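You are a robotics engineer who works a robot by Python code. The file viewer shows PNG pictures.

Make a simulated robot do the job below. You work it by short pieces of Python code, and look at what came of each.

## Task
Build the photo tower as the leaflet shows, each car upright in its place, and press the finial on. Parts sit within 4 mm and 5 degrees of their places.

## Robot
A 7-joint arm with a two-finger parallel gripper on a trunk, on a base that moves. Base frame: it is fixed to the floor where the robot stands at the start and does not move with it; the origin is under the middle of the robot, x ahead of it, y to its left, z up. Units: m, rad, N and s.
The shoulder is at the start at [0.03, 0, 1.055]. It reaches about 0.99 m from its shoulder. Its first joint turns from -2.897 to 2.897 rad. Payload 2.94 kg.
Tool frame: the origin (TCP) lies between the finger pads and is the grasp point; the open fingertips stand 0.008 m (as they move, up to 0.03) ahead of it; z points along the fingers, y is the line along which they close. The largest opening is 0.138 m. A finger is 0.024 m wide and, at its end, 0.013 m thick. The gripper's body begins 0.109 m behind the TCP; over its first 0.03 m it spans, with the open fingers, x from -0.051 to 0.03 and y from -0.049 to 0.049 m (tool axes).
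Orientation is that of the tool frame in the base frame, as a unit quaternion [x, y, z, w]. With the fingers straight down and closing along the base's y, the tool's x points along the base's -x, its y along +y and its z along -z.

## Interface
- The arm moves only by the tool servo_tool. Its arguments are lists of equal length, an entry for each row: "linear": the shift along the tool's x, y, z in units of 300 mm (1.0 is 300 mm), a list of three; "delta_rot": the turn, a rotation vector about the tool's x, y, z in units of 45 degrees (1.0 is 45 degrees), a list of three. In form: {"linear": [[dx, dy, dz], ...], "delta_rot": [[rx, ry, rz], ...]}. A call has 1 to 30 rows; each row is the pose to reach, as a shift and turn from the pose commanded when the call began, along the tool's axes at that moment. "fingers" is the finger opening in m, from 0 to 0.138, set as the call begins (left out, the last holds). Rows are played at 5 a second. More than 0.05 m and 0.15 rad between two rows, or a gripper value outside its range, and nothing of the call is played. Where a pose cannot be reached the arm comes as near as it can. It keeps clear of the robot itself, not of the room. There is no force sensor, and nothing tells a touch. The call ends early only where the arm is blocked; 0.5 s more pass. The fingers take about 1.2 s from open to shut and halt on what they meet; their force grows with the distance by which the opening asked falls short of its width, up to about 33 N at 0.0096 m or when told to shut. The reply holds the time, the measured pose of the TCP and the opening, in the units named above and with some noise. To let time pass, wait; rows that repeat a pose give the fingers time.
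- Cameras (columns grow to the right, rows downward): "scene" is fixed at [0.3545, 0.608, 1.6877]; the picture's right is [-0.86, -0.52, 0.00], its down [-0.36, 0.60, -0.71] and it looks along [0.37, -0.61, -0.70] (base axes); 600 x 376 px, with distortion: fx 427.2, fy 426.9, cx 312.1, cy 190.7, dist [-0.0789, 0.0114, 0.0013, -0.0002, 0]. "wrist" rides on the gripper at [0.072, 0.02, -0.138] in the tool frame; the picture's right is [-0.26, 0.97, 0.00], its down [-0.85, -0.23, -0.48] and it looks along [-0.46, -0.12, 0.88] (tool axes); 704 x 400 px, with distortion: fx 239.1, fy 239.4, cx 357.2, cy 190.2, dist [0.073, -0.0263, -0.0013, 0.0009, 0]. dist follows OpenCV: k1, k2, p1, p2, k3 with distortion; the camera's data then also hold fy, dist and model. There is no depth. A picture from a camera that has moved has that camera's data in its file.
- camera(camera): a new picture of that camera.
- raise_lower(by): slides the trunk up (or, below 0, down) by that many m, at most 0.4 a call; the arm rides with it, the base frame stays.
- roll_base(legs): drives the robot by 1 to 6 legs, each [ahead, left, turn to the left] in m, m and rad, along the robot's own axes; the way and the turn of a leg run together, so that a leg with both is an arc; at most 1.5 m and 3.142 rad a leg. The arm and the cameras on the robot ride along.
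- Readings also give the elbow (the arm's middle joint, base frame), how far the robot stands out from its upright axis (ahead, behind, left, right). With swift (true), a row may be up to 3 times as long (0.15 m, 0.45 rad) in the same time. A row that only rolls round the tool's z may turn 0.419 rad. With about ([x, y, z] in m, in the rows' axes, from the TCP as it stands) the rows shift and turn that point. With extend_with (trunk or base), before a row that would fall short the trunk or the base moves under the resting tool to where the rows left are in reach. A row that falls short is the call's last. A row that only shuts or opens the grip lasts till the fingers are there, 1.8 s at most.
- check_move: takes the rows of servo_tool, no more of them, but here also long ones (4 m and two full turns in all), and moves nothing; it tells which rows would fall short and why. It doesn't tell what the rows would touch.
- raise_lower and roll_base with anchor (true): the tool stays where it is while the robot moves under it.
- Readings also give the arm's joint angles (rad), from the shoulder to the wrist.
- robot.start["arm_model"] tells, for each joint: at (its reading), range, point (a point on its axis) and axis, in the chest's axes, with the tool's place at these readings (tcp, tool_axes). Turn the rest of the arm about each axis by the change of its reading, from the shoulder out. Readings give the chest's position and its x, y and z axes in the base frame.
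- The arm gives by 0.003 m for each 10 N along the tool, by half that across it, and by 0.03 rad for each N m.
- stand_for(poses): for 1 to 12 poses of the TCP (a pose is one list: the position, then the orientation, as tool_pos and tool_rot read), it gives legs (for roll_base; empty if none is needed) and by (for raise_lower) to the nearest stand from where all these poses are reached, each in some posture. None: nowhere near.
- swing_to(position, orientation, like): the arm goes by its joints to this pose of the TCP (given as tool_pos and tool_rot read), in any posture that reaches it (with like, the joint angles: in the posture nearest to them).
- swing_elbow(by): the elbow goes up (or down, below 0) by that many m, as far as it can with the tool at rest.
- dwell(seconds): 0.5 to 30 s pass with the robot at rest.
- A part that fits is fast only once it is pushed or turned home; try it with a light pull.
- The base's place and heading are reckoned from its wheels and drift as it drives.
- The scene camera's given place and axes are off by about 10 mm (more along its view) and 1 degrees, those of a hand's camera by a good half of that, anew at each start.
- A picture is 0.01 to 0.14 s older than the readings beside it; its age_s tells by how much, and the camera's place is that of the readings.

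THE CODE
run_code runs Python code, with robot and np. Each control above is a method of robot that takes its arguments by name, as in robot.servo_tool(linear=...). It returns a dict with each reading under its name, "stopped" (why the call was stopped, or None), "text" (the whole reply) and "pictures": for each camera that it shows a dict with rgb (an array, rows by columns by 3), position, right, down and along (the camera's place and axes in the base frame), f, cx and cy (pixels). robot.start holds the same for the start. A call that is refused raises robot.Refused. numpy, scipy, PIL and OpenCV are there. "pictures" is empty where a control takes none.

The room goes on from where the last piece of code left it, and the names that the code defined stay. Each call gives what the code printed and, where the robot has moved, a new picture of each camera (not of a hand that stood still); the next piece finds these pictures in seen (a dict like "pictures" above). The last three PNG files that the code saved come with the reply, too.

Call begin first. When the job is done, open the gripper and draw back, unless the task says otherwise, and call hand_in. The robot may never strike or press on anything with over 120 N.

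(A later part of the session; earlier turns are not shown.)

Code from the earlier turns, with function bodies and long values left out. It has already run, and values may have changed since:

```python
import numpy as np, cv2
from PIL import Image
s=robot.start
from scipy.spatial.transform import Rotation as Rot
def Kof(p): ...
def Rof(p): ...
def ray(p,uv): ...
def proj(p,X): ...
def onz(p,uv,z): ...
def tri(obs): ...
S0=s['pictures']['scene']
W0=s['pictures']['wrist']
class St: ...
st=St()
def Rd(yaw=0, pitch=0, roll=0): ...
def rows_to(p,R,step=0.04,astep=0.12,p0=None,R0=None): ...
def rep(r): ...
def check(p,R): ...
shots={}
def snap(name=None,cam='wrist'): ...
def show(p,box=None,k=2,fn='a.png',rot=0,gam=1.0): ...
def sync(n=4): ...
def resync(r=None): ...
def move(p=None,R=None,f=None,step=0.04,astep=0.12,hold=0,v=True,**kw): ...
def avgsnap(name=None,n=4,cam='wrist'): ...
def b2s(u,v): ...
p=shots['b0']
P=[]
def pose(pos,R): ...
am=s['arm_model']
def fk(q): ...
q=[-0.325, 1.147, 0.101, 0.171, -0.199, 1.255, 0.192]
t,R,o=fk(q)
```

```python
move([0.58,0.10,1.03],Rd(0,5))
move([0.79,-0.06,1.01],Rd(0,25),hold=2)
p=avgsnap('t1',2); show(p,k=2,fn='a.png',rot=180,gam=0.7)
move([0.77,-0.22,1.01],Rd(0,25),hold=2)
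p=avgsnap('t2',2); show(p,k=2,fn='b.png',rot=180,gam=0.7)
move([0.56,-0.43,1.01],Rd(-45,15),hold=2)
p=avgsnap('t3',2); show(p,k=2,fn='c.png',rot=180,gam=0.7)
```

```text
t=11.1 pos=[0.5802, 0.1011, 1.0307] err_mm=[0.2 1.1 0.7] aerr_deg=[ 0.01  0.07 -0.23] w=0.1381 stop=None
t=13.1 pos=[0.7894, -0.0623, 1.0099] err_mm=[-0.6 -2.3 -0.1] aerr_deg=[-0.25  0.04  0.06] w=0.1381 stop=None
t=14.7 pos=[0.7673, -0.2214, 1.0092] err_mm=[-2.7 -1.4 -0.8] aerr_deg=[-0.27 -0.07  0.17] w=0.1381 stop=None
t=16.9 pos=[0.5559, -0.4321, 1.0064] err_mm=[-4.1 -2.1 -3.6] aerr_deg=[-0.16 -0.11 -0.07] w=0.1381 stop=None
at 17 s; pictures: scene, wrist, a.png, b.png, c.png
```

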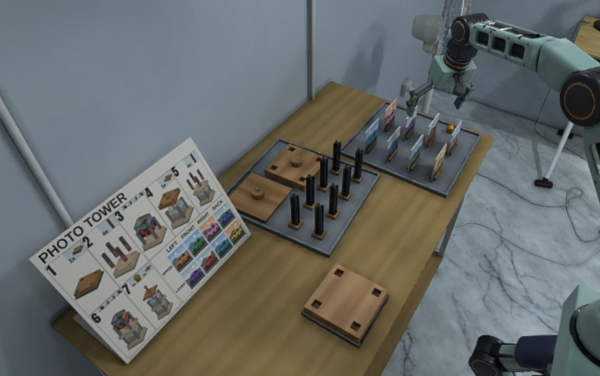

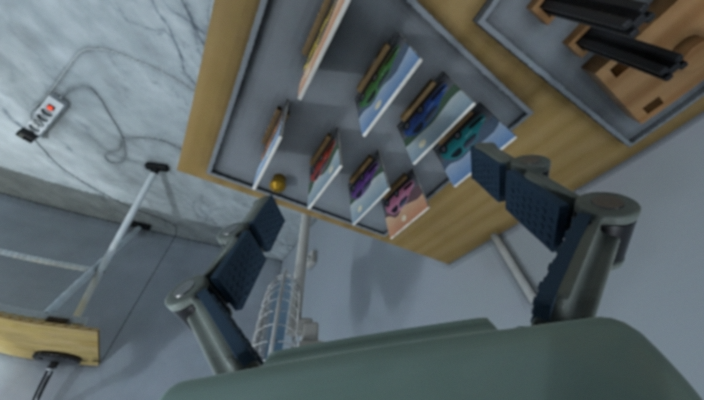

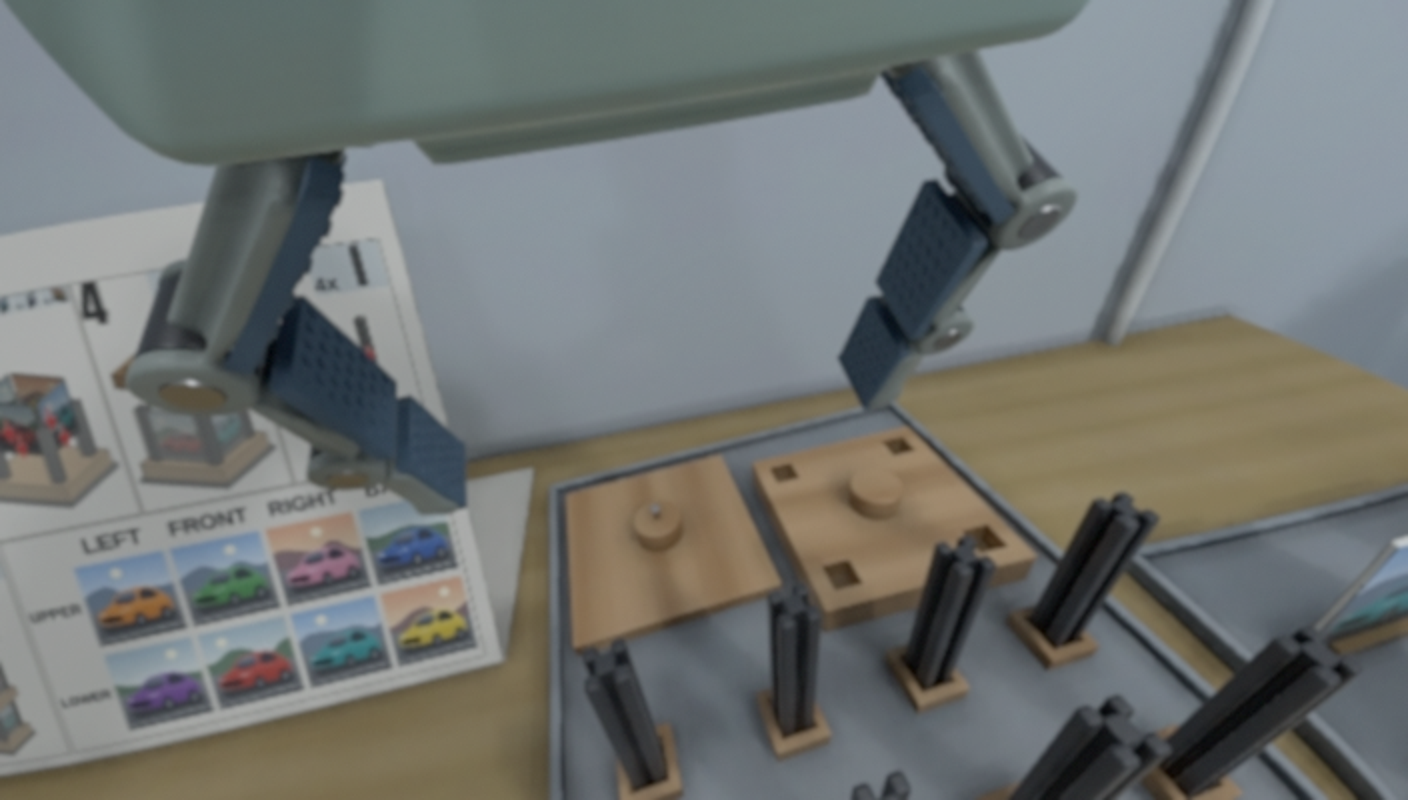

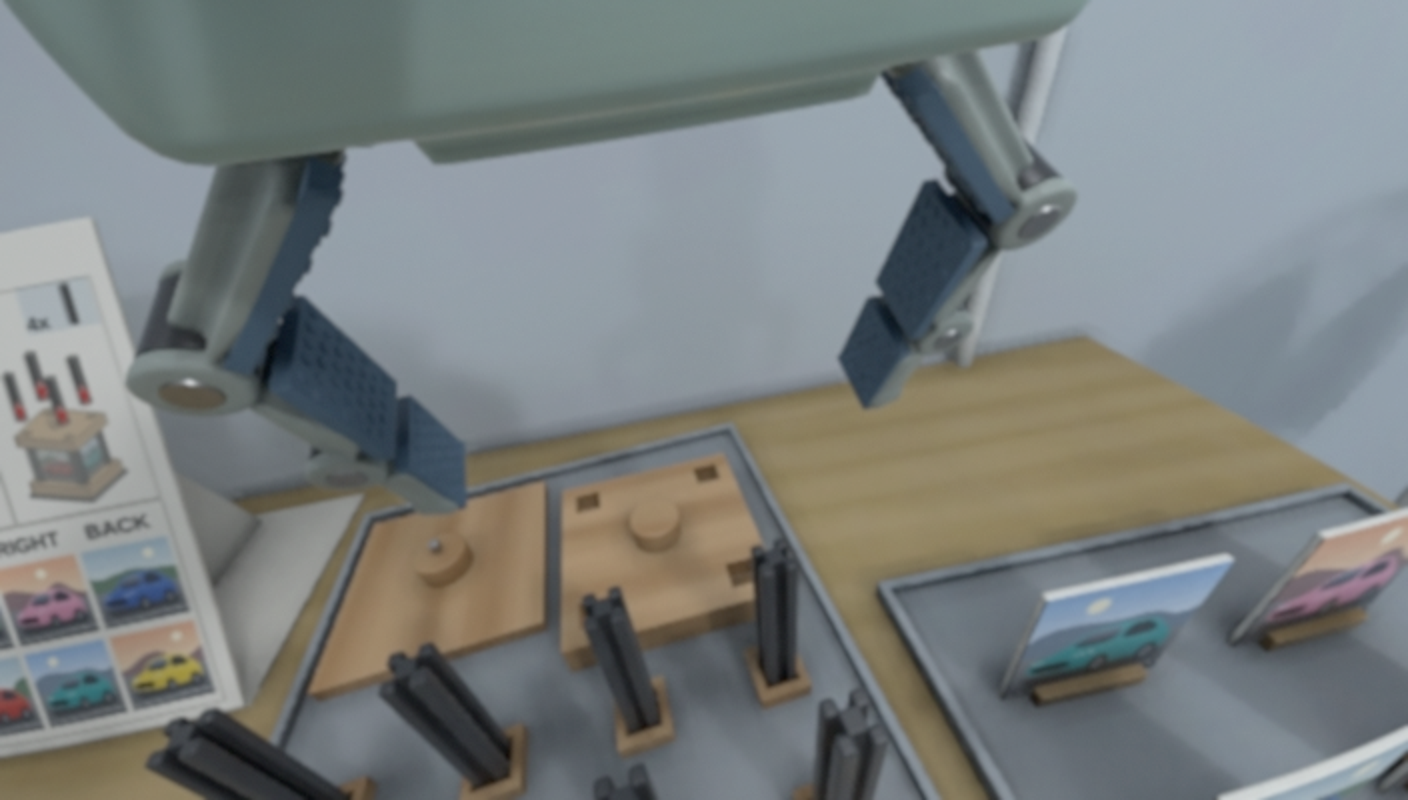

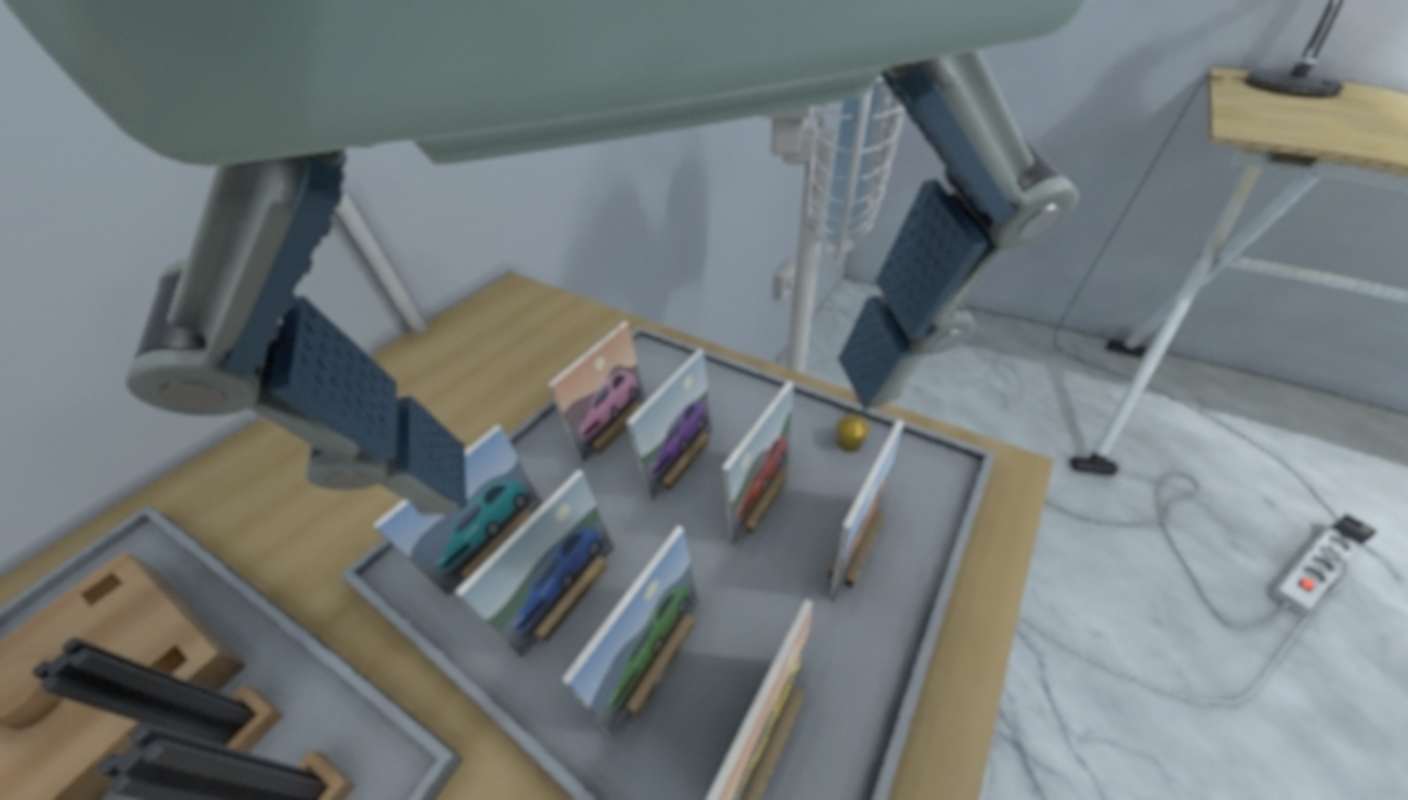

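```python
def r2(x,y): return (704-x/2-0.5,400-y/2-0.5)
t1,t2,t3=shots['t1'],shots['t2'],shots['t3']
print('roof pin',tri([(t1,r2(656,511)),(t2,r2(434,545))]))
print('deck knob top',tri([(t1,r2(876,484)),(t2,r2(655,519))]))
print('deck corner',tri([(t1,r2(752,464)),(t2,r2(561,492))]),tri([(t1,r2(910,426)),(t2,r2(724,454))]))
print('roof corner',tri([(t1,r2(572,643)),(t2,r2(308,694))]),tri([(t1,r2(723,455)),(t2,r2(545,483))]))
print('post top',tri([(t1,r2(1122,511)),(t2,r2(775,552))]),tri([(t1,r2(963,552)),(t2,r2(603,603))]),tri([(t1,r2(793,598)),(t2,r2(413,667))]))
print('teal',tri([(t2,r2(1044,596)),(t3,r2(378,525))]),tri([(t2,r2(1231,558)),(t3,r2(498,428))]))
print('tray corner',tri([(t2,r2(880,585)),(t3,r2(346,574))]))
```

```text
roof pin (array([ 0.9118, -0.045 ,  0.8406]), [0.0005, 0.0005])
deck knob top (array([ 0.8792, -0.2015,  0.8445]), [0.0007, 0.0007])
deck corner (array([ 0.9476, -0.1318,  0.8279]), [0.0005, 0.0005]) (array([ 0.9418, -0.2708,  0.8315]), [0.0003, 0.0003])
roof corner (array([0.8449, 0.0254, 0.8133]), [0.0011, 0.0011]) (array([ 0.9786, -0.115 ,  0.8161]), [0.0004, 0.0004])
post top (array([ 0.7754, -0.2519,  0.9129]), [0.0017, 0.0017]) (array([ 0.7738, -0.1708,  0.9154]), [0.0007, 0.0007]) (array([ 0.7738, -0.0919,  0.9132]), [0.0009, 0.0009])
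teal (array([ 0.7412, -0.3711,  0.8828]), [0.0024, 0.0024]) (array([ 0.7316, -0.4568,  0.8876]), [0.0015, 0.0015])
tray corner (array([ 0.8155, -0.3446,  0.7957]), [0.0027, 0.0027])
at 17 s; pictures: none, as the robot has not moved
```

```python
move([0.48,0.05,1.08],Rd(0,0))
r=robot.roll_base(legs=[[0,-0.22,0],[0.095,0,0]]); print(r['text']); st.last=r; resync(r)
```

```text
t=19.9 pos=[0.4788, 0.0531, 1.0818] err_mm=[-1.2  3.1  1.8] aerr_deg=[-0.46 -0.23 -0.34] w=0.1381 stop=None
t: 23.4
tool_pos: [0.5709, -0.1608, 1.081]
tool_rot: [-0.003, 1.0, -0.001, 0.002]
gripper_width: 0.1381
joint angles: [0.07, 0.199, 0.223, 1.616, -0.049, 1.33, 0.168]
elbow: [0.227, -0.2179, 1.3995]
trunk travel left (down, up): [-0.276, 0.177]
robot x, y, heading: [0.0958, -0.2182, 0.009]
stands out: [0.529, 0.283, 0.283, 0.283]
chest position: [0.0925, -0.2203, 1.0566]
chest axes: [[0.9999, 0.0106, -0.0001], [-0.0106, 0.9999, 0.0], [0.0001, 0.0, 1.0]]
at 23 s; pictures: scene, wrist
```

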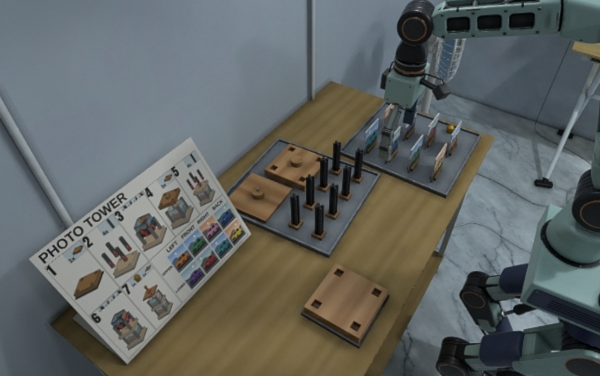

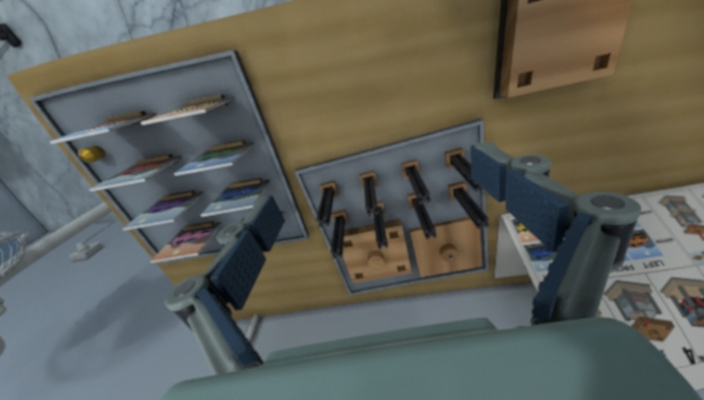

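```python
samples=[]
def addsample():
    r=robot.servo_tool(linear=[[0,0,0]],delta_rot=[[0,0,0]]); st.last=r
    p=r['pictures'].get('wrist') or snap()
    R=Rot.from_quat(r['tool_rot'])
    samples.append((R.inv().apply(p['position']-np.array(r['tool_pos'])),R.inv()*Rot.from_matrix(Rof(p)))); return r,p
for i in range(5):
    r,p=addsample(); print(r['tool_pos'],r['tool_rot'],p['position'],p['right'],p['along'],list(r['pictures']))
for k,p in shots.items():
    R=Rot.from_quat(p['tq']); samples.append((R.inv().apply(p['position']-p['tp']),R.inv()*Rot.from_matrix(Rof(p))))
for a,b in samples: print(a,b.as_rotvec())
```

```text
[0.5708, -0.1608, 1.0812] [-0.003, 1.0, -0.001, 0.002] [ 0.4976 -0.1409  1.2191] [ 0.2565  0.9665 -0.0024] [ 0.4621 -0.1248 -0.878 ] []
[0.5712, -0.1608, 1.0812] [-0.003, 1.0, -0.001, 0.002] [ 0.4979 -0.1409  1.2191] [ 0.2565  0.9665 -0.0023] [ 0.4622 -0.1248 -0.8779] []
[0.5713, -0.1608, 1.0812] [-0.003, 1.0, -0.001, 0.002] [ 0.498  -0.1409  1.2191] [ 0.2565  0.9665 -0.0023] [ 0.4622 -0.1248 -0.8779] []
[0.5713, -0.1608, 1.0812] [-0.003, 1.0, -0.001, 0.002] [ 0.498  -0.1409  1.2191] [ 0.2565  0.9665 -0.0023] [ 0.4622 -0.1248 -0.8779] []
[0.5713, -0.1608, 1.0812] [-0.003, 1.0, -0.001, 0.002] [ 0.498  -0.1409  1.2191] [ 0.2565  0.9665 -0.0024] [ 0.4622 -0.1248 -0.878 ] []
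[ 0.0725  0.0201 -0.1382] [-0.345  -0.4541  1.7935]
[ 0.0726  0.0201 -0.1382] [-0.3451 -0.4541  1.7935]
[ 0.0726  0.0201 -0.1382] [-0.3451 -0.4541  1.7935]
[ 0.0726  0.0201 -0.1382] [-0.3451 -0.4541  1.7935]
[ 0.0726  0.0201 -0.1382] [-0.345  -0.4541  1.7935]
[ 0.0719  0.0187 -0.1398] [-0.3455 -0.4551  1.7933]
[ 0.0734  0.019  -0.1385] [-0.3468 -0.4545  1.7919]
[ 0.0725  0.0211 -0.1383] [-0.3462 -0.4512  1.7923]
[ 0.0735  0.0205 -0.1381] [-0.3489 -0.4557  1.7939]
[ 0.0725  0.0207 -0.1385] [-0.3473 -0.4536  1.7953]
[ 0.0724  0.0194 -0.14  ] [-0.3469 -0.4536  1.793 ]
at 25 s; pictures: scene, wrist
```

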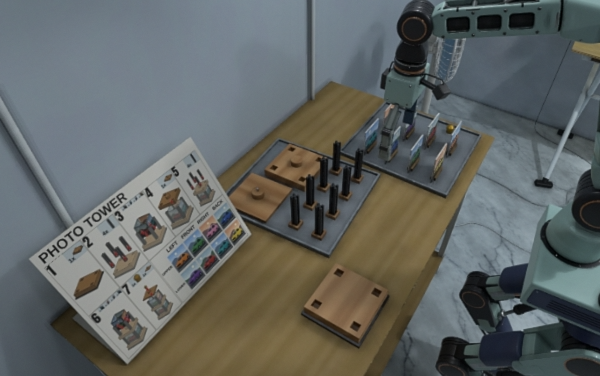

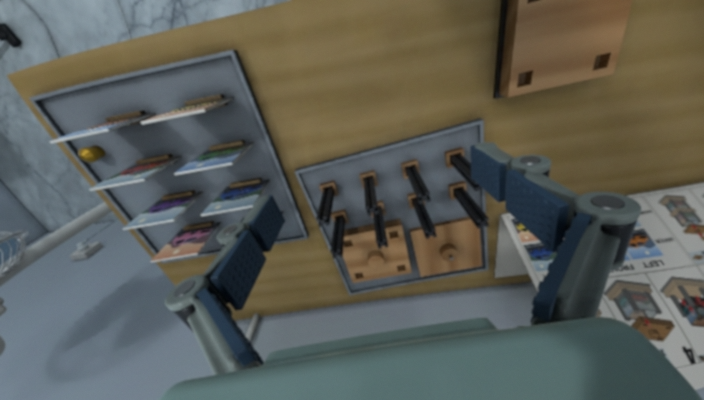

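```python
tc=np.array([0.0725,0.0201,-0.1382]); Rc=Rot.from_rotvec([-0.3462,-0.454,1.7932])
def toolpose(p):
    R=Rot.from_matrix(Rof(p))*Rc.inv(); return np.array(p['position'])-R.apply(tc),R
samples=samples[4:5]
def settle(n=2,f=None):
    a=dict(linear=[[0,0,0]]*n,delta_rot=[[0,0,0]]*n)
    if f is not None: a['fingers']=float(f)
    r=robot.servo_tool(**a); st.last=r
    if r['stopped']: print('STOPPED in settle',r['text'])
    return r
def meas(n=2):
    r=settle(n); p=snap(); st.img=p
    R=Rot.from_quat(r['tool_rot']); samples.append((R.inv().apply(p['position']-np.array(r['tool_pos'])),R.inv()*Rot.from_matrix(Rof(p))))
    return toolpose(p)
def goto(p,R,f=None,tol=0.0003,atol=0.1,it=4,v=True,**kw):
    p=np.array(p,float)
    move(p,R,f=f,v=False,**kw)
    for i in range(it+1):
        mp,mR=meas(); e=mp-p; a=np.degrees((mR*R.inv()).as_rotvec())
        if v>1: print('  it',i,np.round(e*1000,2),np.round(a,2))
        st.p,st.R=mp,mR
        if (np.linalg.norm(e)<tol and np.linalg.norm(a)<atol) or i==it: break
        move(p,R,v=False)
    if v: print('goto',np.round(p,4),'its',i,'err',np.round(e*1000,2),np.round(a,2),'w',st.last['gripper_width'],'t',st.last['t'])
    return mp,mR
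st.p,st.R=meas()
goto([0.555,0.128,0.90],Rd(0,0),v=2); avgsnap('c0',2); print(st.last['joint angles'],st.last["joints allow a turn about the tool's z of"])
goto([0.547,0.135,0.90],Rd(90,0),v=2); avgsnap('c1',2); print(st.last['joint angles'])
goto([0.547,0.12,0.90],Rd(-90,0),v=2); avgsnap('c2',2); print(st.last['joint angles'])
show(shots['c0'],fn='a.png');show(shots['c1'],fn='b.png');show(shots['c2'],fn='c.png')
```

```text
it 0 [-2.2   2.87 -1.33] [ 0.04 -0.22 -0.09]
  it 1 [-0.77 -1.55  0.52] [-0.17  0.27  0.21]
  it 2 [1.03 0.21 0.02] [ 0.02 -0.26 -0.27]
  it 3 [-0.33 -0.54  0.55] [0.28 0.28 0.14]
  it 4 [ 1.3   0.57 -1.1 ] [-0.2  -0.03  0.12]
goto [0.555 0.128 0.9  ] its 4 err [ 1.3   0.57 -1.1 ] [-0.2  -0.03  0.12] w 0.1381 t 32.5
[-0.466, 0.651, 0.298, 1.491, -0.213, 1.033, 0.826] [2.967, -4.363]
  it 0 [ 1.32 -2.38  0.81] [ 0.13  0.17 -0.26]
  it 1 [-0.83 -1.01 -0.58] [-0.36 -0.22  0.21]
  it 2 [-0.51  2.01 -0.37] [0.11 0.02 0.13]
  it 3 [ 2.12 -0.13  2.12] [ 0.11  0.06 -0.29]
  it 4 [-1.08 -0.47 -1.54] [0.15 0.09 0.2 ]
goto [0.547 0.135 0.9  ] its 4 err [-1.08 -0.47 -1.54] [0.15 0.09 0.2 ] w 0.1381 t 40.2
[-0.246, 0.717, 0.663, 1.513, -0.476, 1.077, -0.546]
STOPPED/SHORT t=46.0 pos=[0.5469, 0.1195, 0.9007] err_mm=[-0.1 -0.5  0.7] aerr_deg=[  0.    -0.32 -12.34] w=0.1381 stop=None 
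 t: 46.0
tool_pos: [0.5469, 0.1195, 0.9007]
tool_rot: [0.779, 0.627, 0.002, 0.002]
gripper_width: 0.1381
joint angles: [0.082, 1.525, 1.836, 1.546, -1.534, 1.834, -3.012]
elbow: [0.4833, -0.2113, 1.0791]
out of reach, approached as far as the arm can: row 26 (row 26: joint 7 at its end (1 is at the shoulder); short by 0.001 m and 0.105 rad)
joints allow a turn about the tool's z of: [5.934, 0.0]
trunk travel left (down, up): [-0.276, 0.177]
robot x, y, heading: [0.0962, -0.2182, 0.009]
stands out: [0.55, 0.283, 0.427, 0.283]
chest position: [0.0935, -0.2198, 1.0529]
chest axes: [[0.9999, 0.0105, 0.0001], [-0.0105, 0.9999, 0.0], [-0.0001, 0.0, 1.0]]
Traceback (most recent call last):
  File "code16", line 30, in <module>
    goto([0.547,0.12,0.90],Rd(-90,0),v=2); avgsnap('c2',2); print(st.last['joint angles'])
    ~~~~^^^^^^^^^^^^^^^^^^^^^^^^^^^^^^^^^
  File "code16", line 18, in goto
    move(p,R,f=f,v=False,**kw)
    ~~~~^^^^^^^^^^^^^^^^^^^^^^
  File "code6", line 18, in move
    print('STOPPED/SHORT',rep(r),'\n',r['text']); resync(r); raise RuntimeError('move short')
                                                             ^^^^^^^^^^^^^^^^^^^^^^^^^^^^^^^^
RuntimeError: move short
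at 46 s; pictures: scene, wrist
```

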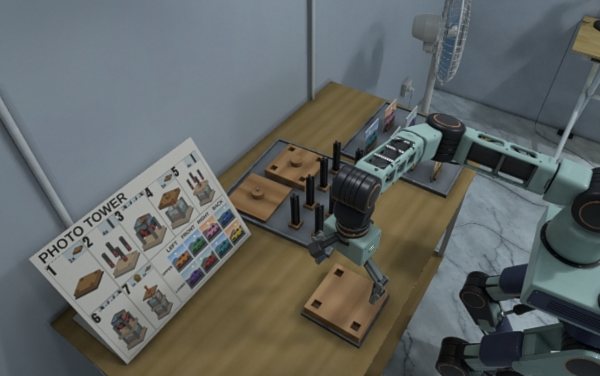

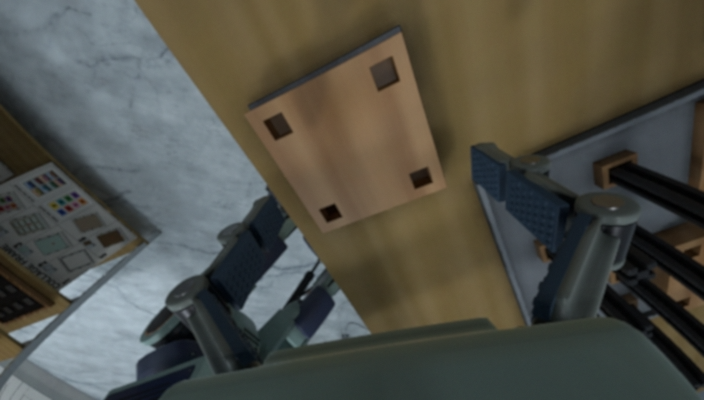

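```python
st.p,st.R=meas(); avgsnap('c2',2)
move([0.547,0.12,0.98]); 
for y in (200,120,40,0):
    move(R=Rd(y)); print(st.last['joint angles'],st.last['elbow'])
st.p,st.R=meas()
```

```text
STOPPED/SHORT t=47.3 pos=[0.5475, 0.1205, 0.9313] err_mm=[  0.5   0.5 -48.7] aerr_deg=[ 0.11  0.02 -0.44] w=0.1381 stop=None 
 t: 47.3
tool_pos: [0.5475, 0.1205, 0.9313]
tool_rot: [0.782, 0.623, 0.001, 0.002]
gripper_width: 0.1381
joint angles: [0.059, 1.51, 1.904, 1.511, -1.531, 1.906, -3.009]
elbow: [0.4829, -0.203, 1.084]
out of reach, approached as far as the arm can: row 1 (row 1: joint 7 at its end (1 is at the shoulder); short by 0.011 m and 0.0 rad)
joints allow a turn about the tool's z of: [6.283, 0.0]
trunk travel left (down, up): [-0.276, 0.177]
robot x, y, heading: [0.0963, -0.2182, 0.009]
stands out: [0.55, 0.283, 0.426, 0.283]
chest position: [0.0926, -0.2209, 1.0524]
chest axes: [[0.9999, 0.0106, -0.0001], [-0.0106, 0.9999, -0.0001], [0.0001, 0.0001, 1.0]]
Traceback (most recent call last):
  File "code17", line 3, in <module>
    move([0.547,0.12,0.98]);
    ~~~~^^^^^^^^^^^^^^^^^^^
  File "code6", line 18, in move
    print('STOPPED/SHORT',rep(r),'\n',r['text']); resync(r); raise RuntimeError('move short')
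                                                             ^^^^^^^^^^^^^^^^^^^^^^^^^^^^^^^^
RuntimeError: move short
at 47 s; pictures: scene, wrist
```

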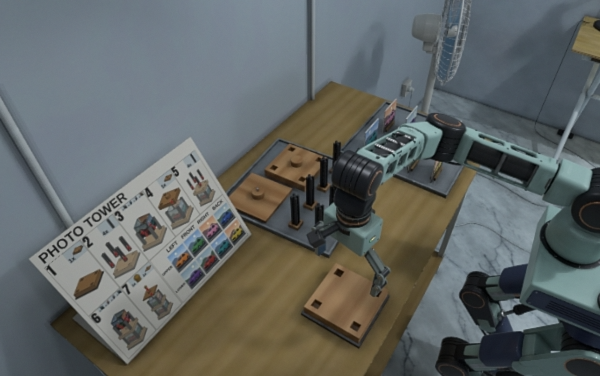

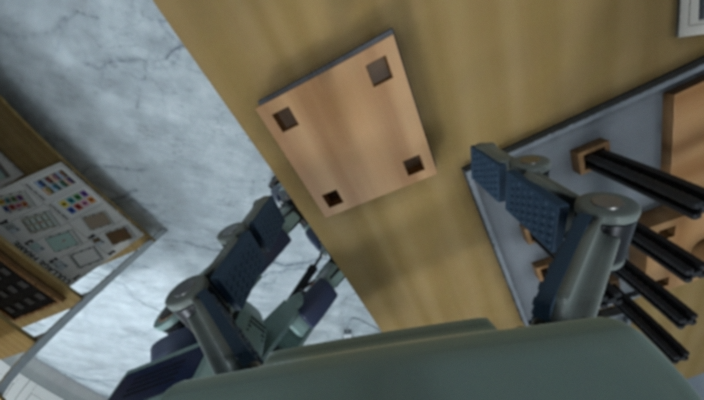

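```python
move(R=Rd(215)); move([0.547,0.12,0.97])
st.p,st.R=meas(); 
move(R=Rd(180)); print(st.last['joint angles'],st.last['elbow'])
move([0.547,0.128,0.90]);st.p,st.R=meas(); avgsnap('c3',2); show(shots['c3'],fn='a.png')
move([0.547,0.128,0.95])
for y in (90,0):
    move(R=Rd(y)); print(st.last['joint angles'],st.last['elbow'])
r=robot.swing_elbow(by=0.3); print(r['text']); st.last=r
st.p,st.R=meas()
```

```text
t=49.2 pos=[0.546, 0.119, 0.9306] err_mm=[-1.5 -1.5 -0.7] aerr_deg=[ 0.07  0.14 -0.09] w=0.1381 stop=None
t=49.9 pos=[0.5457, 0.119, 0.9701] err_mm=[-1.3 -1.   0.1] aerr_deg=[0.11 0.03 0.02] w=0.1381 stop=None
t=52.0 pos=[0.5454, 0.1192, 0.9685] err_mm=[ 2.1  0.9 -2.3] aerr_deg=[-0.11  0.    0.11] w=0.1381 stop=None
[0.106, 1.187, 1.634, 1.475, -1.192, 1.669, -1.735] [0.4566, -0.2177, 1.1942]
t=52.9 pos=[0.5477, 0.1274, 0.8978] err_mm=[ 0.7 -0.6 -2.2] aerr_deg=[-0.11  0.11  0.11] w=0.1381 stop=None
t=54.4 pos=[0.5491, 0.1283, 0.9475] err_mm=[ 2.1  0.3 -2.5] aerr_deg=[ 0.04 -0.04 -0.05] w=0.1381 stop=None
t=57.6 pos=[0.5472, 0.1282, 0.9499] err_mm=[ 0.2  0.2 -0.1] aerr_deg=[ 0.32 -0.    0.  ] w=0.1381 stop=None
[0.082, 1.072, 1.449, 1.47, -1.061, 1.506, -0.218] [0.4411, -0.207, 1.2263]
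t=60.9 pos=[0.5473, 0.1287, 0.9499] err_mm=[ 0.3  0.7 -0.1] aerr_deg=[ 0.23 -0.11  0.  ] w=0.1381 stop=None
[0.03, 0.895, 1.215, 1.468, -0.845, 1.358, 1.243] [0.4109, -0.1954, 1.2734]
t: 62.3
tool_pos: [0.5488, 0.129, 0.95]
tool_rot: [0.0, 1.0, 0.002, 0.0]
gripper_width: 0.1381
joint angles: [-0.353, 0.599, 0.475, 1.466, -0.283, 1.141, 0.885]
elbow: [0.3305, -0.1251, 1.3342]
out of reach, approached as far as the arm can: row 1
trunk travel left (down, up): [-0.276, 0.177]
robot x, y, heading: [0.0962, -0.2182, 0.009]
stands out: [0.51, 0.283, 0.437, 0.283]
chest position: [0.0935, -0.2204, 1.0556]
chest axes: [[0.9999, 0.0106, 0.0002], [-0.0106, 0.9999, -0.0002], [-0.0002, 0.0002, 1.0]]
at 63 s; pictures: scene, wrist, a.png
```

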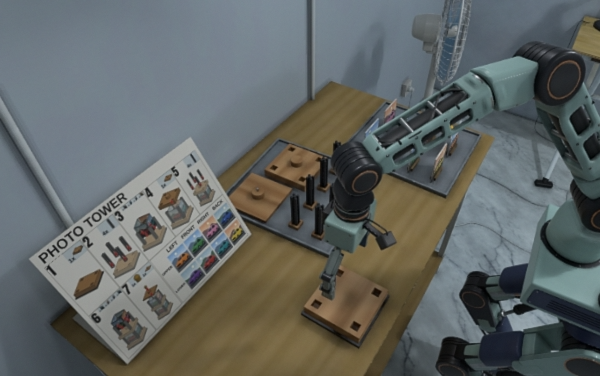

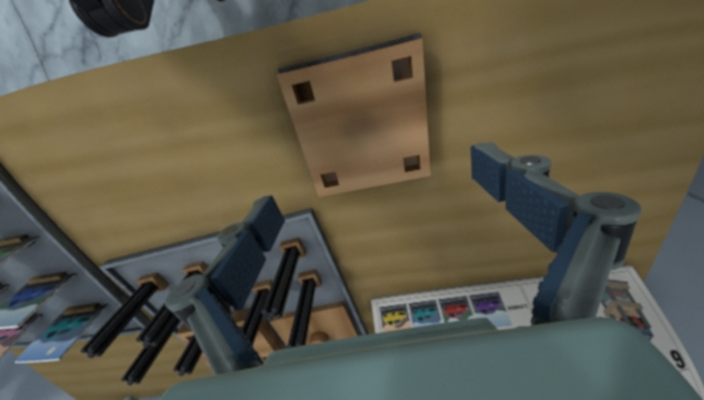

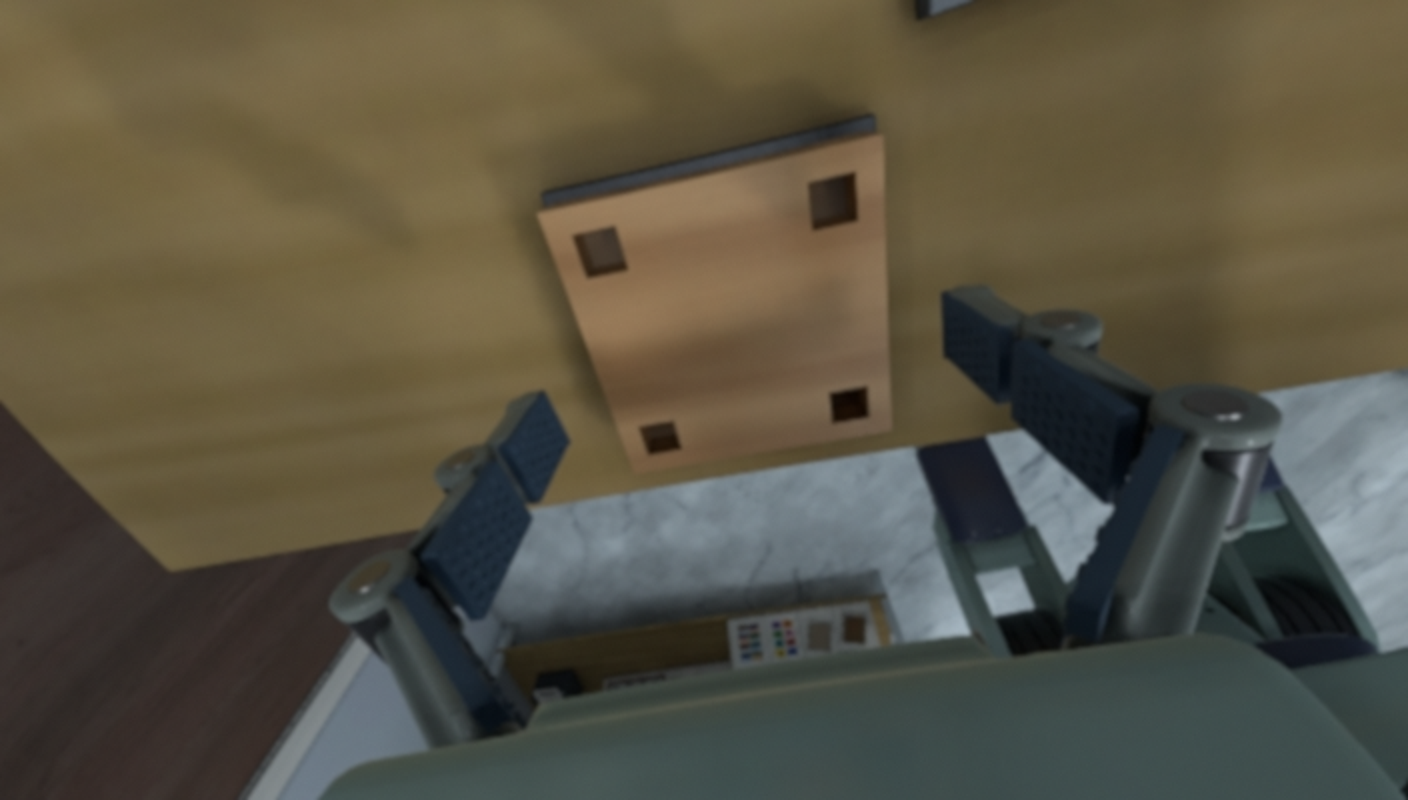

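```python
def track(pa,pb,uv,w=14):
    a=cv2.cvtColor(pa['rgb'],cv2.COLOR_RGB2GRAY); b=cv2.cvtColor(pb['rgb'],cv2.COLOR_RGB2GRAY)
    q,_,_=cv2.calcOpticalFlowPyrLK(a,b,np.array(uv,np.float32).reshape(-1,1,2),None,winSize=(2*w+1,2*w+1),maxLevel=2,criteria=(3,50,1e-4))
    return q[:,0]
move([0.555,0.128,0.90],Rd(0)); meas(); ref=st.img; P0=st.p.copy()
H=np.array([[0.4995,0.081,0.83],[0.4995,0.18,0.83],[0.598,0.18,0.83],[0.598,0.081,0.83]])
uv0=proj(ref,H); print(uv0)
mp0,mR0=toolpose(ref)
for d in [(0,0,0),(0.001,0,0),(0.002,0,0),(0.003,0,0),(0,0,0),(0,0.001,0),(0,0.003,0),(0,0,0),(0,0,0.02),(0,0,0),(0.02,0.02,0),(0,0,0),(-0.02,-0.02,0),(0,0,0)]:
    move(P0+d,v=False); mp,mR=meas(); p=st.img
    if np.linalg.norm(d)<0.01:
        uv=track(ref,p,uv0)
        # true shift of plate as seen by unchanged camera orientation
        q=dict(ref); X=np.array([onz(ref,u,0.83) for u in uv]); vis=-(X-H).mean(0)
        Xr=np.array([onz(p,u,0.83) for u in uv]); 
        print('cmd',np.array(d)*1000,'read',np.round((mp-mp0)*1000,2),np.round(np.degrees((mR*mR0.inv()).as_rotvec()),2),'vision',np.round(vis[:2]*1000,2),'plate by readings',np.round((Xr-H).mean(0)[:2]*1000,2),st.last['chest position'],st.last['joint angles'])
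```

```text
t=63.7 pos=[0.5547, 0.1258, 0.9008] err_mm=[-0.3 -2.2  0.8] aerr_deg=[0.   0.23 0.  ] w=0.1381 stop=None
[[287.9223 107.9939]
 [406.1543  72.4644]
 [422.8679 182.6139]
 [326.4155 205.4152]]
cmd [0 0 0] read [-0.1   0.11  0.1 ] [0. 0. 0.] vision [ 0.17 -0.14] plate by readings [-0.25  0.24] [0.0936, -0.2206, 1.0557] [-0.36, 0.665, 0.45, 1.506, -0.311, 1.045, 0.895]
cmd [1. 0. 0.] read [ 1.76  1.79 -0.55] [0.04 0.03 0.08] vision [1.83 0.86] plate by readings [-0.29  1.02] [0.0936, -0.2206, 1.0557] [-0.361, 0.67, 0.449, 1.497, -0.311, 1.049, 0.895]
cmd [2. 0. 0.] read [ 3.76  0.65 -1.44] [ 0.08  0.01 -0.02] vision [3.02 0.68] plate by readings [0.28 0.19] [0.0936, -0.2206, 1.0557] [-0.361, 0.672, 0.449, 1.494, -0.311, 1.051, 0.892]
cmd [3. 0. 0.] read [ 4.01  0.89 -1.33] [ 0.03 -0.07 -0.16] vision [3.96 1.09] plate by readings [-0.24 -0.03] [0.0936, -0.2206, 1.0557] [-0.361, 0.674, 0.449, 1.489, -0.312, 1.052, 0.892]
cmd [0 0 0] read [ 0.95  1.13 -1.18] [ 0.03  0.06 -0.04] vision [1.8 0.8] plate by readings [-1.3   0.46] [0.0936, -0.2206, 1.0557] [-0.361, 0.67, 0.449, 1.497, -0.311, 1.049, 0.894]
cmd [0. 1. 0.] read [ 1.97  2.45 -2.26] [-0.02 -0.03  0.  ] vision [1.37 2.05] plate by readings [-0.09  0.55] [0.0936, -0.2206, 1.0557] [-0.365, 0.672, 0.447, 1.496, -0.312, 1.047, 0.895]
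cmd [0. 3. 0.] read [ 2.27  2.98 -2.51] [-0.   -0.07 -0.01] vision [1.77 3.48] plate by readings [-0.18 -0.27] [0.0936, -0.2206, 1.0557] [-0.367, 0.675, 0.447, 1.491, -0.312, 1.051, 0.897]
cmd [0 0 0] read [2.96 0.5  0.23] [ 0.03 -0.03 -0.06] vision [2.31 1.02] plate by readings [ 0.77 -0.48] [0.0936, -0.2206, 1.0557] [-0.363, 0.67, 0.447, 1.496, -0.311, 1.049, 0.894]
cmd [0 0 0] read [ 2.07  0.77 -1.36] [-0.01  0.05 -0.01] vision [1.93 1.12] plate by readings [-0.36 -0.26] [0.0936, -0.2206, 1.0557] [-0.367, 0.67, 0.443, 1.496, -0.307, 1.047, 0.892]
cmd [0 0 0] read [ 2.56  2.41 -1.4 ] [0.07 0.06 0.03] vision [2.3  2.46] plate by readings [-0.26  0.17] [0.0936, -0.2206, 1.0557] [-0.372, 0.674, 0.436, 1.491, -0.304, 1.047, 0.89]
cmd [0 0 0] read [ 1.65  2.64 -1.4 ] [ 0.08  0.05 -0.04] vision [1.84 1.75] plate by readings [-0.7   1.11] [0.0936, -0.2206, 1.0557] [-0.374, 0.67, 0.433, 1.494, -0.3, 1.047, 0.887]
at 79 s; pictures: scene, wrist
```

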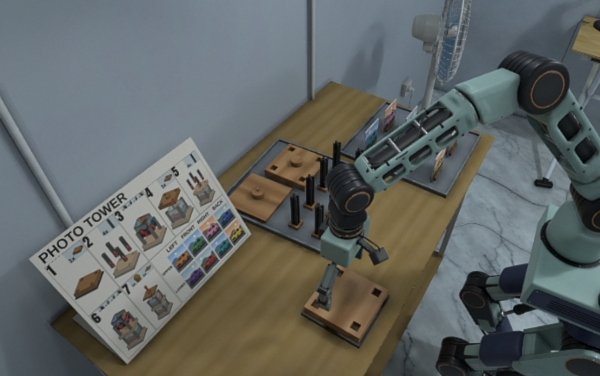

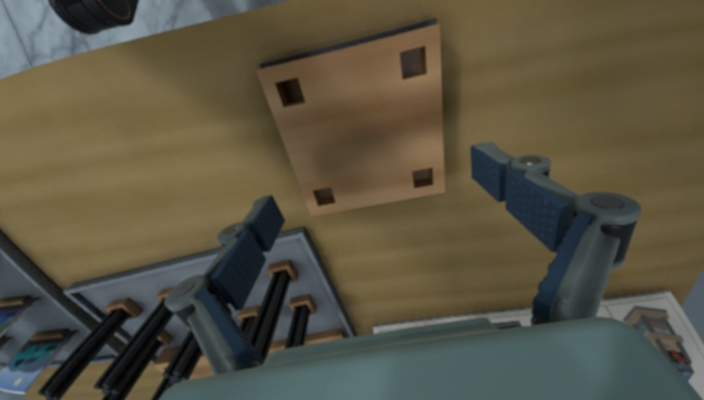

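```python
def view(name,p,R,n=2,f=None,**kw):
    move(p,R,v=False,f=f,**kw); meas(); q=avgsnap(name,n); q['q']=np.array(st.last['joint angles']); q['chest']=np.array(st.last['chest position']); return q
view('c4',[0.555,0.128,0.90],Rd(0))
view('c5',[0.565,0.128,0.865],Rd(0))
view('c6',[0.56,0.128,0.89],Rd(0,20))
view('c7',[0.55,0.128,0.92],Rd(0,-20))
view('c8',[0.56,0.13,0.91],Rd(0,0,20))
view('c9',[0.56,0.12,0.91],Rd(0,0,-20))
view('c10',[0.56,0.12,0.88],Rd(-45))
view('c11',[0.547,0.115,0.88],Rd(-90))
view('c12',[0.55,0.12,0.98],Rd(-45))
view('c13',[0.56,0.14,0.88],Rd(45))
view('c14',[0.547,0.14,0.88],Rd(90))
view('c15',[0.535,0.14,0.88],Rd(135))
view('c16',[0.53,0.128,0.88],Rd(180))
move([0.55,0.128,0.93],Rd(90));move(R=Rd(0)); print(st.last['joint angles'])
def mosaic(L,fn='a.png',nc=3,k=1):
    ims=[cv2.resize(x['rgb'] if isinstance(x,dict) else x,None,fx=k,fy=k,interpolation=cv2.INTER_CUBIC if k>=1 else cv2.INTER_AREA) for x in L]
    h=max(i.shape[0] for i in ims); w=max(i.shape[1] for i in ims)
    ims=[np.pad(i,((0,h-i.shape[0]),(0,w-i.shape[1]),(0,0))) for i in ims]
    while len(ims)%nc: ims.append(np.zeros_like(ims[0]))
    Image.fromarray(np.vstack([np.hstack(ims[i:i+nc]) for i in range(0,len(ims),nc)])).save(fn)
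mosaic([shots['c%d'%i] for i in range(5,17)],k=0.7)
T=np.array([a for a,b in samples]); RR=Rot.concatenate([b for a,b in samples]); print(len(T),T.mean(0),T.std(0),RR.mean().as_rotvec(),RR.mean().as_matrix().T)
```

```text
t=109.9 pos=[0.5513, 0.1286, 0.9304] err_mm=[1.3 0.6 0.4] aerr_deg=[ 0. -0.  0.] w=0.1381 stop=None
t=113.1 pos=[0.5508, 0.1267, 0.929] err_mm=[ 0.8 -1.3 -1. ] aerr_deg=[-0.    0.34 -0.23] w=0.1381 stop=None
[-0.391, 0.616, 0.412, 1.482, -0.26, 1.1, 0.867]
44 [ 0.0728  0.0196 -0.1383] [0.001  0.0007 0.0007] [-0.3469 -0.454   1.7939] [[-0.2625  0.9649  0.0001]
 [-0.8488 -0.2308 -0.4756]
 [-0.4589 -0.1249  0.8796]]
at 113 s; pictures: scene, wrist, a.png
```

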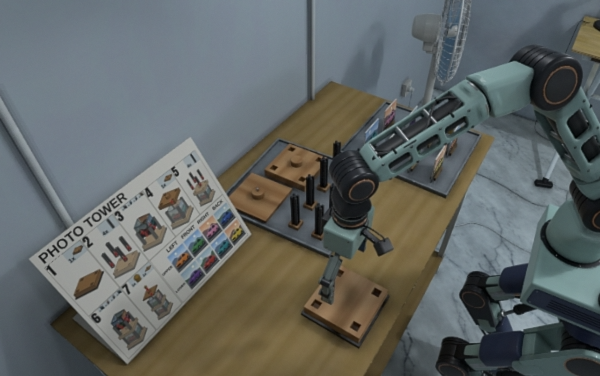

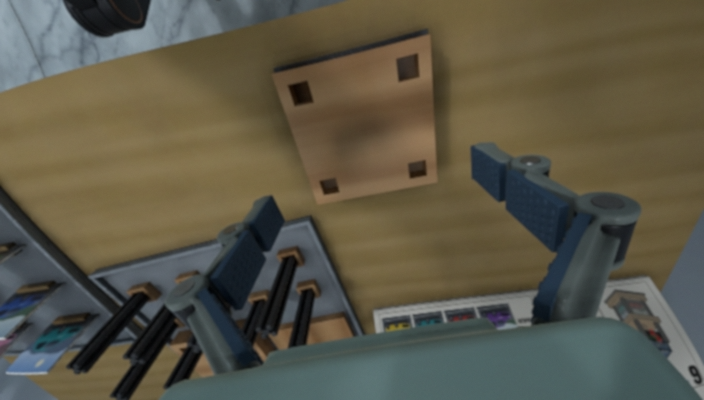

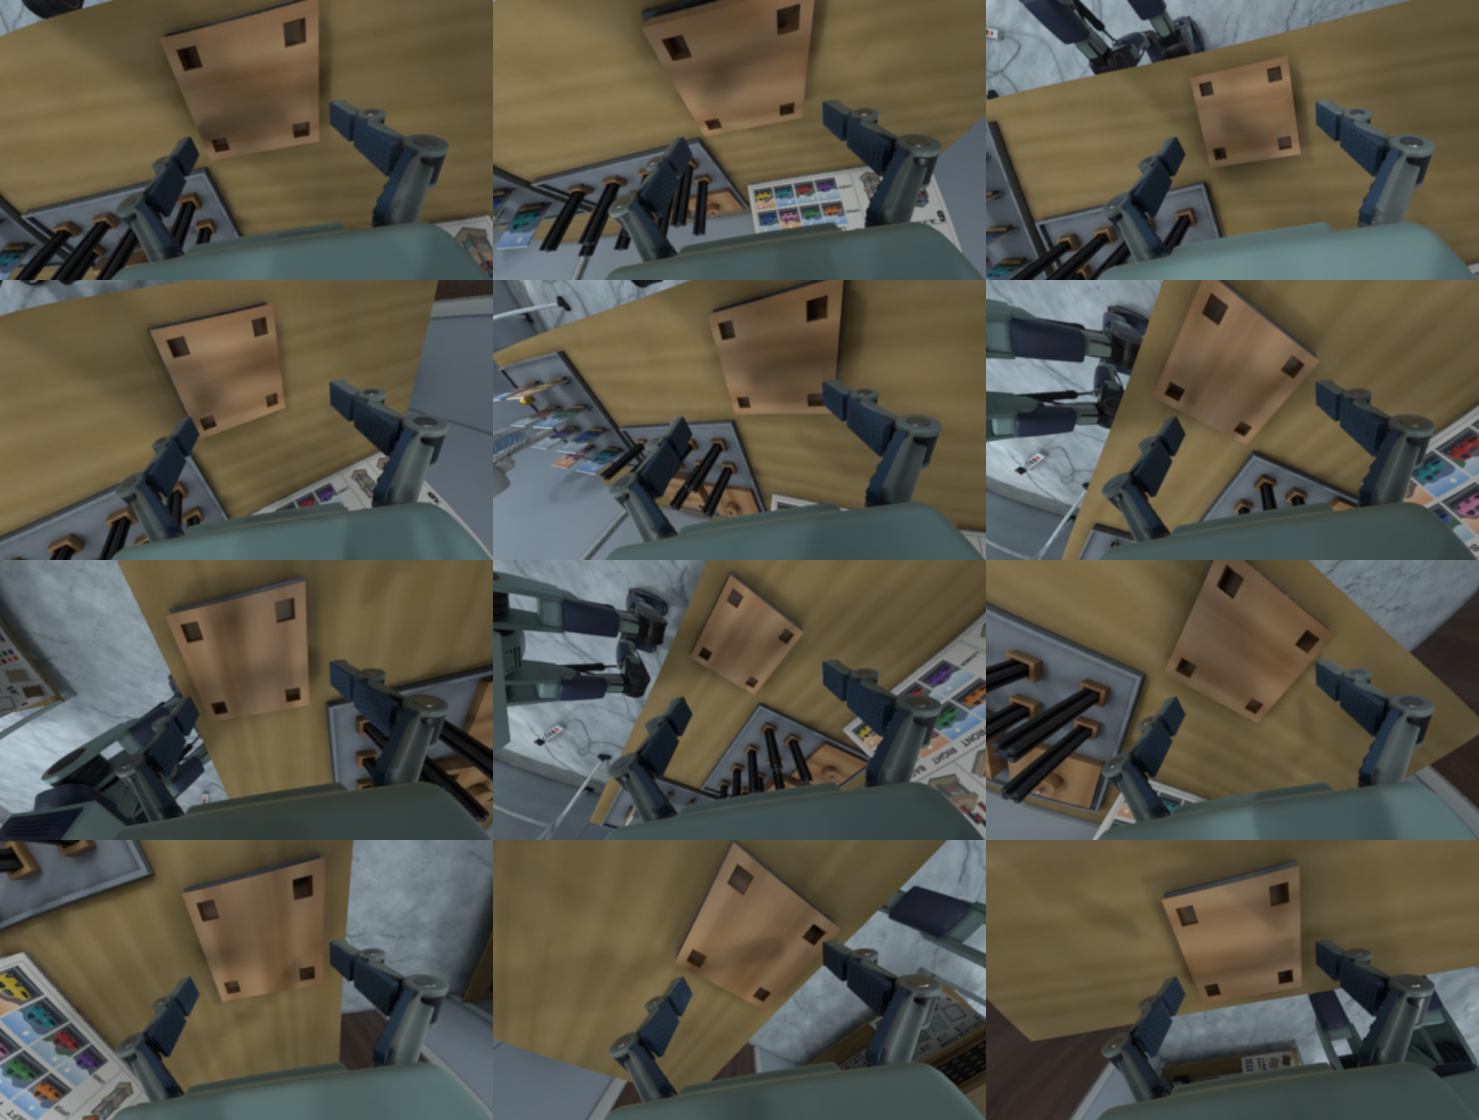

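```python
from scipy.optimize import least_squares
from scipy.ndimage import map_coordinates, gaussian_filter1d
tc=np.array([0.0724,0.0197,-0.1382]); Rc=RR.mean()
KD=np.array(W0['dist'],float)
def pc(c,p=W0):
    # camera-frame points -> pixels
    k1,k2,p1,p2,k3=p['dist']; x=c[...,0]/c[...,2]; y=c[...,1]/c[...,2]; r2=x*x+y*y; g=1+k1*r2+k2*r2*r2+k3*r2**3
    return np.stack([p['f']*(x*g+2*p1*x*y+p2*(r2+2*x*x))+p['cx'],p['fy']*(y*g+p1*(r2+2*y*y)+2*p2*x*y)+p['cy']],-1)
HE=np.zeros(6)  # correction in camera frame: t, rotvec
def campose(p,he=None,dx=None):
    he=HE if he is None else he
    R=Rof(p); o=np.array(p['position'],float)
    if dx is not None: o=o+dx[:3]; R=Rot.from_rotvec(dx[3:]).as_matrix()@R
    return o+R@he[:3],R@Rot.from_rotvec(he[3:]).as_matrix()
def pj(cam,X): return pc((np.asarray(X,float)-cam[0])@cam[1])
def fixed(p,dx=None):
    q=dict(p); o,R=campose(p,dx=dx); q['position']=o; q['right'],q['down'],q['along']=R.T; return q
def Rz(a): c,s_=np.cos(a),np.sin(a); return np.array([[c,-s_,0],[s_,c,0],[0,0,1]])
SQ=np.array([[-1,-1],[-1,1],[1,1],[1,-1]],float)
def sq_edges(cx,cy,h,z=0):
    c=np.c_[SQ*h+[cx,cy],np.full(4,z)]; return [(c[i],c[(i+1)%4]) for i in range(4)]
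def plate_edges(b,h,a=None):
    E=[]
    for sx,sy in SQ: E+=sq_edges(sx*b,sy*b,h)
    if a: E+=sq_edges(0,0,a)
    return np.array(E)
def imgf(p): return p['rgbf'] if 'rgbf' in p else p['rgb'].astype(np.float32)
def find_edges(p,cam,E,rng=3.0,spacing=2.0,margin=2.5,ming=2.0,mask=None,pol=None,proj_=None):
    # E: n x2x3 world edges. returns list (edge idx, t, uv, normal, strength)
    im=imgf(p); out=[]; ss=np.arange(-rng-1.5,rng+1.51,0.25)
    PJ=proj_ or (lambda X: pj(cam,X))
    for i,(A,B) in enumerate(E):
        ab=PJ(np.array([A,B])); L=np.linalg.norm(ab[1]-ab[0])
        if L<2*margin+0.5 or L>2000: continue
        n=max(1,int((L-2*margin)/spacing)+1); ts=(np.linspace(margin,L-margin,n) if n>1 else np.array([L/2]))/L
        U=PJ(A+ts[:,None]*(B-A)); D=PJ(A+(ts[:,None]+1e-3)*(B-A))-U; D/=np.linalg.norm(D,axis=1)[:,None]; N=np.c_[-D[:,1],D[:,0]]
        for t,u,d,nn in zip(ts,U,D,N):
            if not(3<u[0]<im.shape[1]-4 and 3<u[1]<im.shape[0]-4): continue
            if mask is not None and mask[int(round(u[1])),int(round(u[0]))]: continue
            G=u[None,None]+ss[:,None,None]*nn+np.array([-.7,0,.7])[None,:,None]*d
            pr=np.stack([map_coordinates(im[...,c],[G[...,1],G[...,0]],order=1,mode='nearest').mean(1) for c in range(3)],1)
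            gv=gaussian_filter1d(pr,2.5,axis=0,order=1,mode='nearest')*4
            g=np.linalg.norm(gv,axis=1)/np.sqrt(3)
            if pol is not None and pol[i] is not None: g=gv@np.array(pol[i],float)
            ok=np.where(np.abs(ss)<=rng)[0]; 
            pk=[j for j in ok if g[j]>=g[j-1] and g[j]>g[j+1] and g[j]>ming]
            if not pk: continue
            j=max(pk,key=lambda j:g[j]*np.exp(-0.5*(ss[j]/(rng*0.9))**2))
            off=0.5*(g[j-1]-g[j+1])/(g[j-1]-2*g[j]+g[j+1]-1e-12)
            out.append((i,t,u+(ss[j]+0.25*off)*nn,nn,g[j]))
    if not out: return dict(i=np.zeros(0,int),t=np.zeros(0),u=np.zeros((0,2)),n=np.zeros((0,2)),g=np.zeros(0))
    return dict(i=np.array([o[0] for o in out]),t=np.array([o[1] for o in out]),u=np.array([o[2] for o in out]),n=np.array([o[3] for o in out]),g=np.array([o[4] for o in out]))
def eres(cam,E,m):
    if len(m['i'])==0: return np.zeros(0)
    A=E[m['i'],0];B=E[m['i'],1]; X=A+m['t'][:,None]*(B-A)
    U=pj(cam,X); D=pj(cam,X+1e-3*(B-A))-U; D/=np.linalg.norm(D,axis=1)[:,None]
    return (m['u'][:,1]-U[:,1])*D[:,0]-(m['u'][:,0]-U[:,0])*D[:,1]
def overlay(p,cam,E,m=None,box=None,k=4,gam=0.7,col=(0,255,0)):
    U=pj(cam,np.array(E).reshape(-1,3))
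    if box is None: box=(int(max(0,U[:,0].min()-15)),int(max(0,U[:,1].min()-15)),int(min(704,U[:,0].max()+15)),int(min(400,U[:,1].max()+15)))
    a=(255*(np.clip(imgf(p),0,255)/255.)**gam).astype(np.uint8)[box[1]:box[3],box[0]:box[2]]
    a=cv2.resize(a,None,fx=k,fy=k,interpolation=cv2.INTER_CUBIC)
    f=lambda u:(((np.asarray(u)-box[:2]+0.5)*k-0.5)*16).astype(np.int32)
    for A,B in E:
        cv2.polylines(a,[f(pj(cam,np.linspace(A,B,8)))],False,col,1,cv2.LINE_AA,4)
    if m is not None:
        for u in m['u']: cv2.circle(a,tuple(int(x) for x in f(u)),16,(255,0,0),-1,cv2.LINE_AA,4)
    return a
# coarse: hole blobs
def blob(p,uv,r=14):
    g=cv2.GaussianBlur(imgf(p)[...,0],(0,0),1); b=cv2.GaussianBlur(g,(0,0),5)-cv2.GaussianBlur(g,(0,0),12)
    x,y=int(uv[0]),int(uv[1]); y0=max(0,y-r);x0=max(0,x-r); w=b[y0:y+r,x0:x+r]; j=np.unravel_index(w.argmin(),w.shape); return np.array([x0+j[1],y0+j[0]],float)
names=['c%d'%i for i in range(17)]
obs={n:np.array([blob(shots[n],u) for u in proj(shots[n],H)]) for n in names}
def f0(x):
    he=x[:6]; Hh=x[6:9]+np.c_[SQ*x[10],np.zeros(4)]@Rz(x[9]).T
    return np.concatenate([(pj(campose(shots[n],he),Hh)-obs[n]).ravel() for n in names]+[he[:3]/0.006,he[3:]/0.012])
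r0=least_squares(f0,np.r_[np.zeros(6),0.548,0.13,0.83,0,0.049],loss='soft_l1',x_scale=0.001); print(r0.x,np.median(np.abs(r0.fun)))
```

```text
[-0.004  -0.0008 -0.0077 -0.0046 -0.0069  0.0004  0.54    0.1297  0.8332 -0.0475  0.0495] 1.4130125435529237
at 113 s; pictures: none, as the robot has not moved
```

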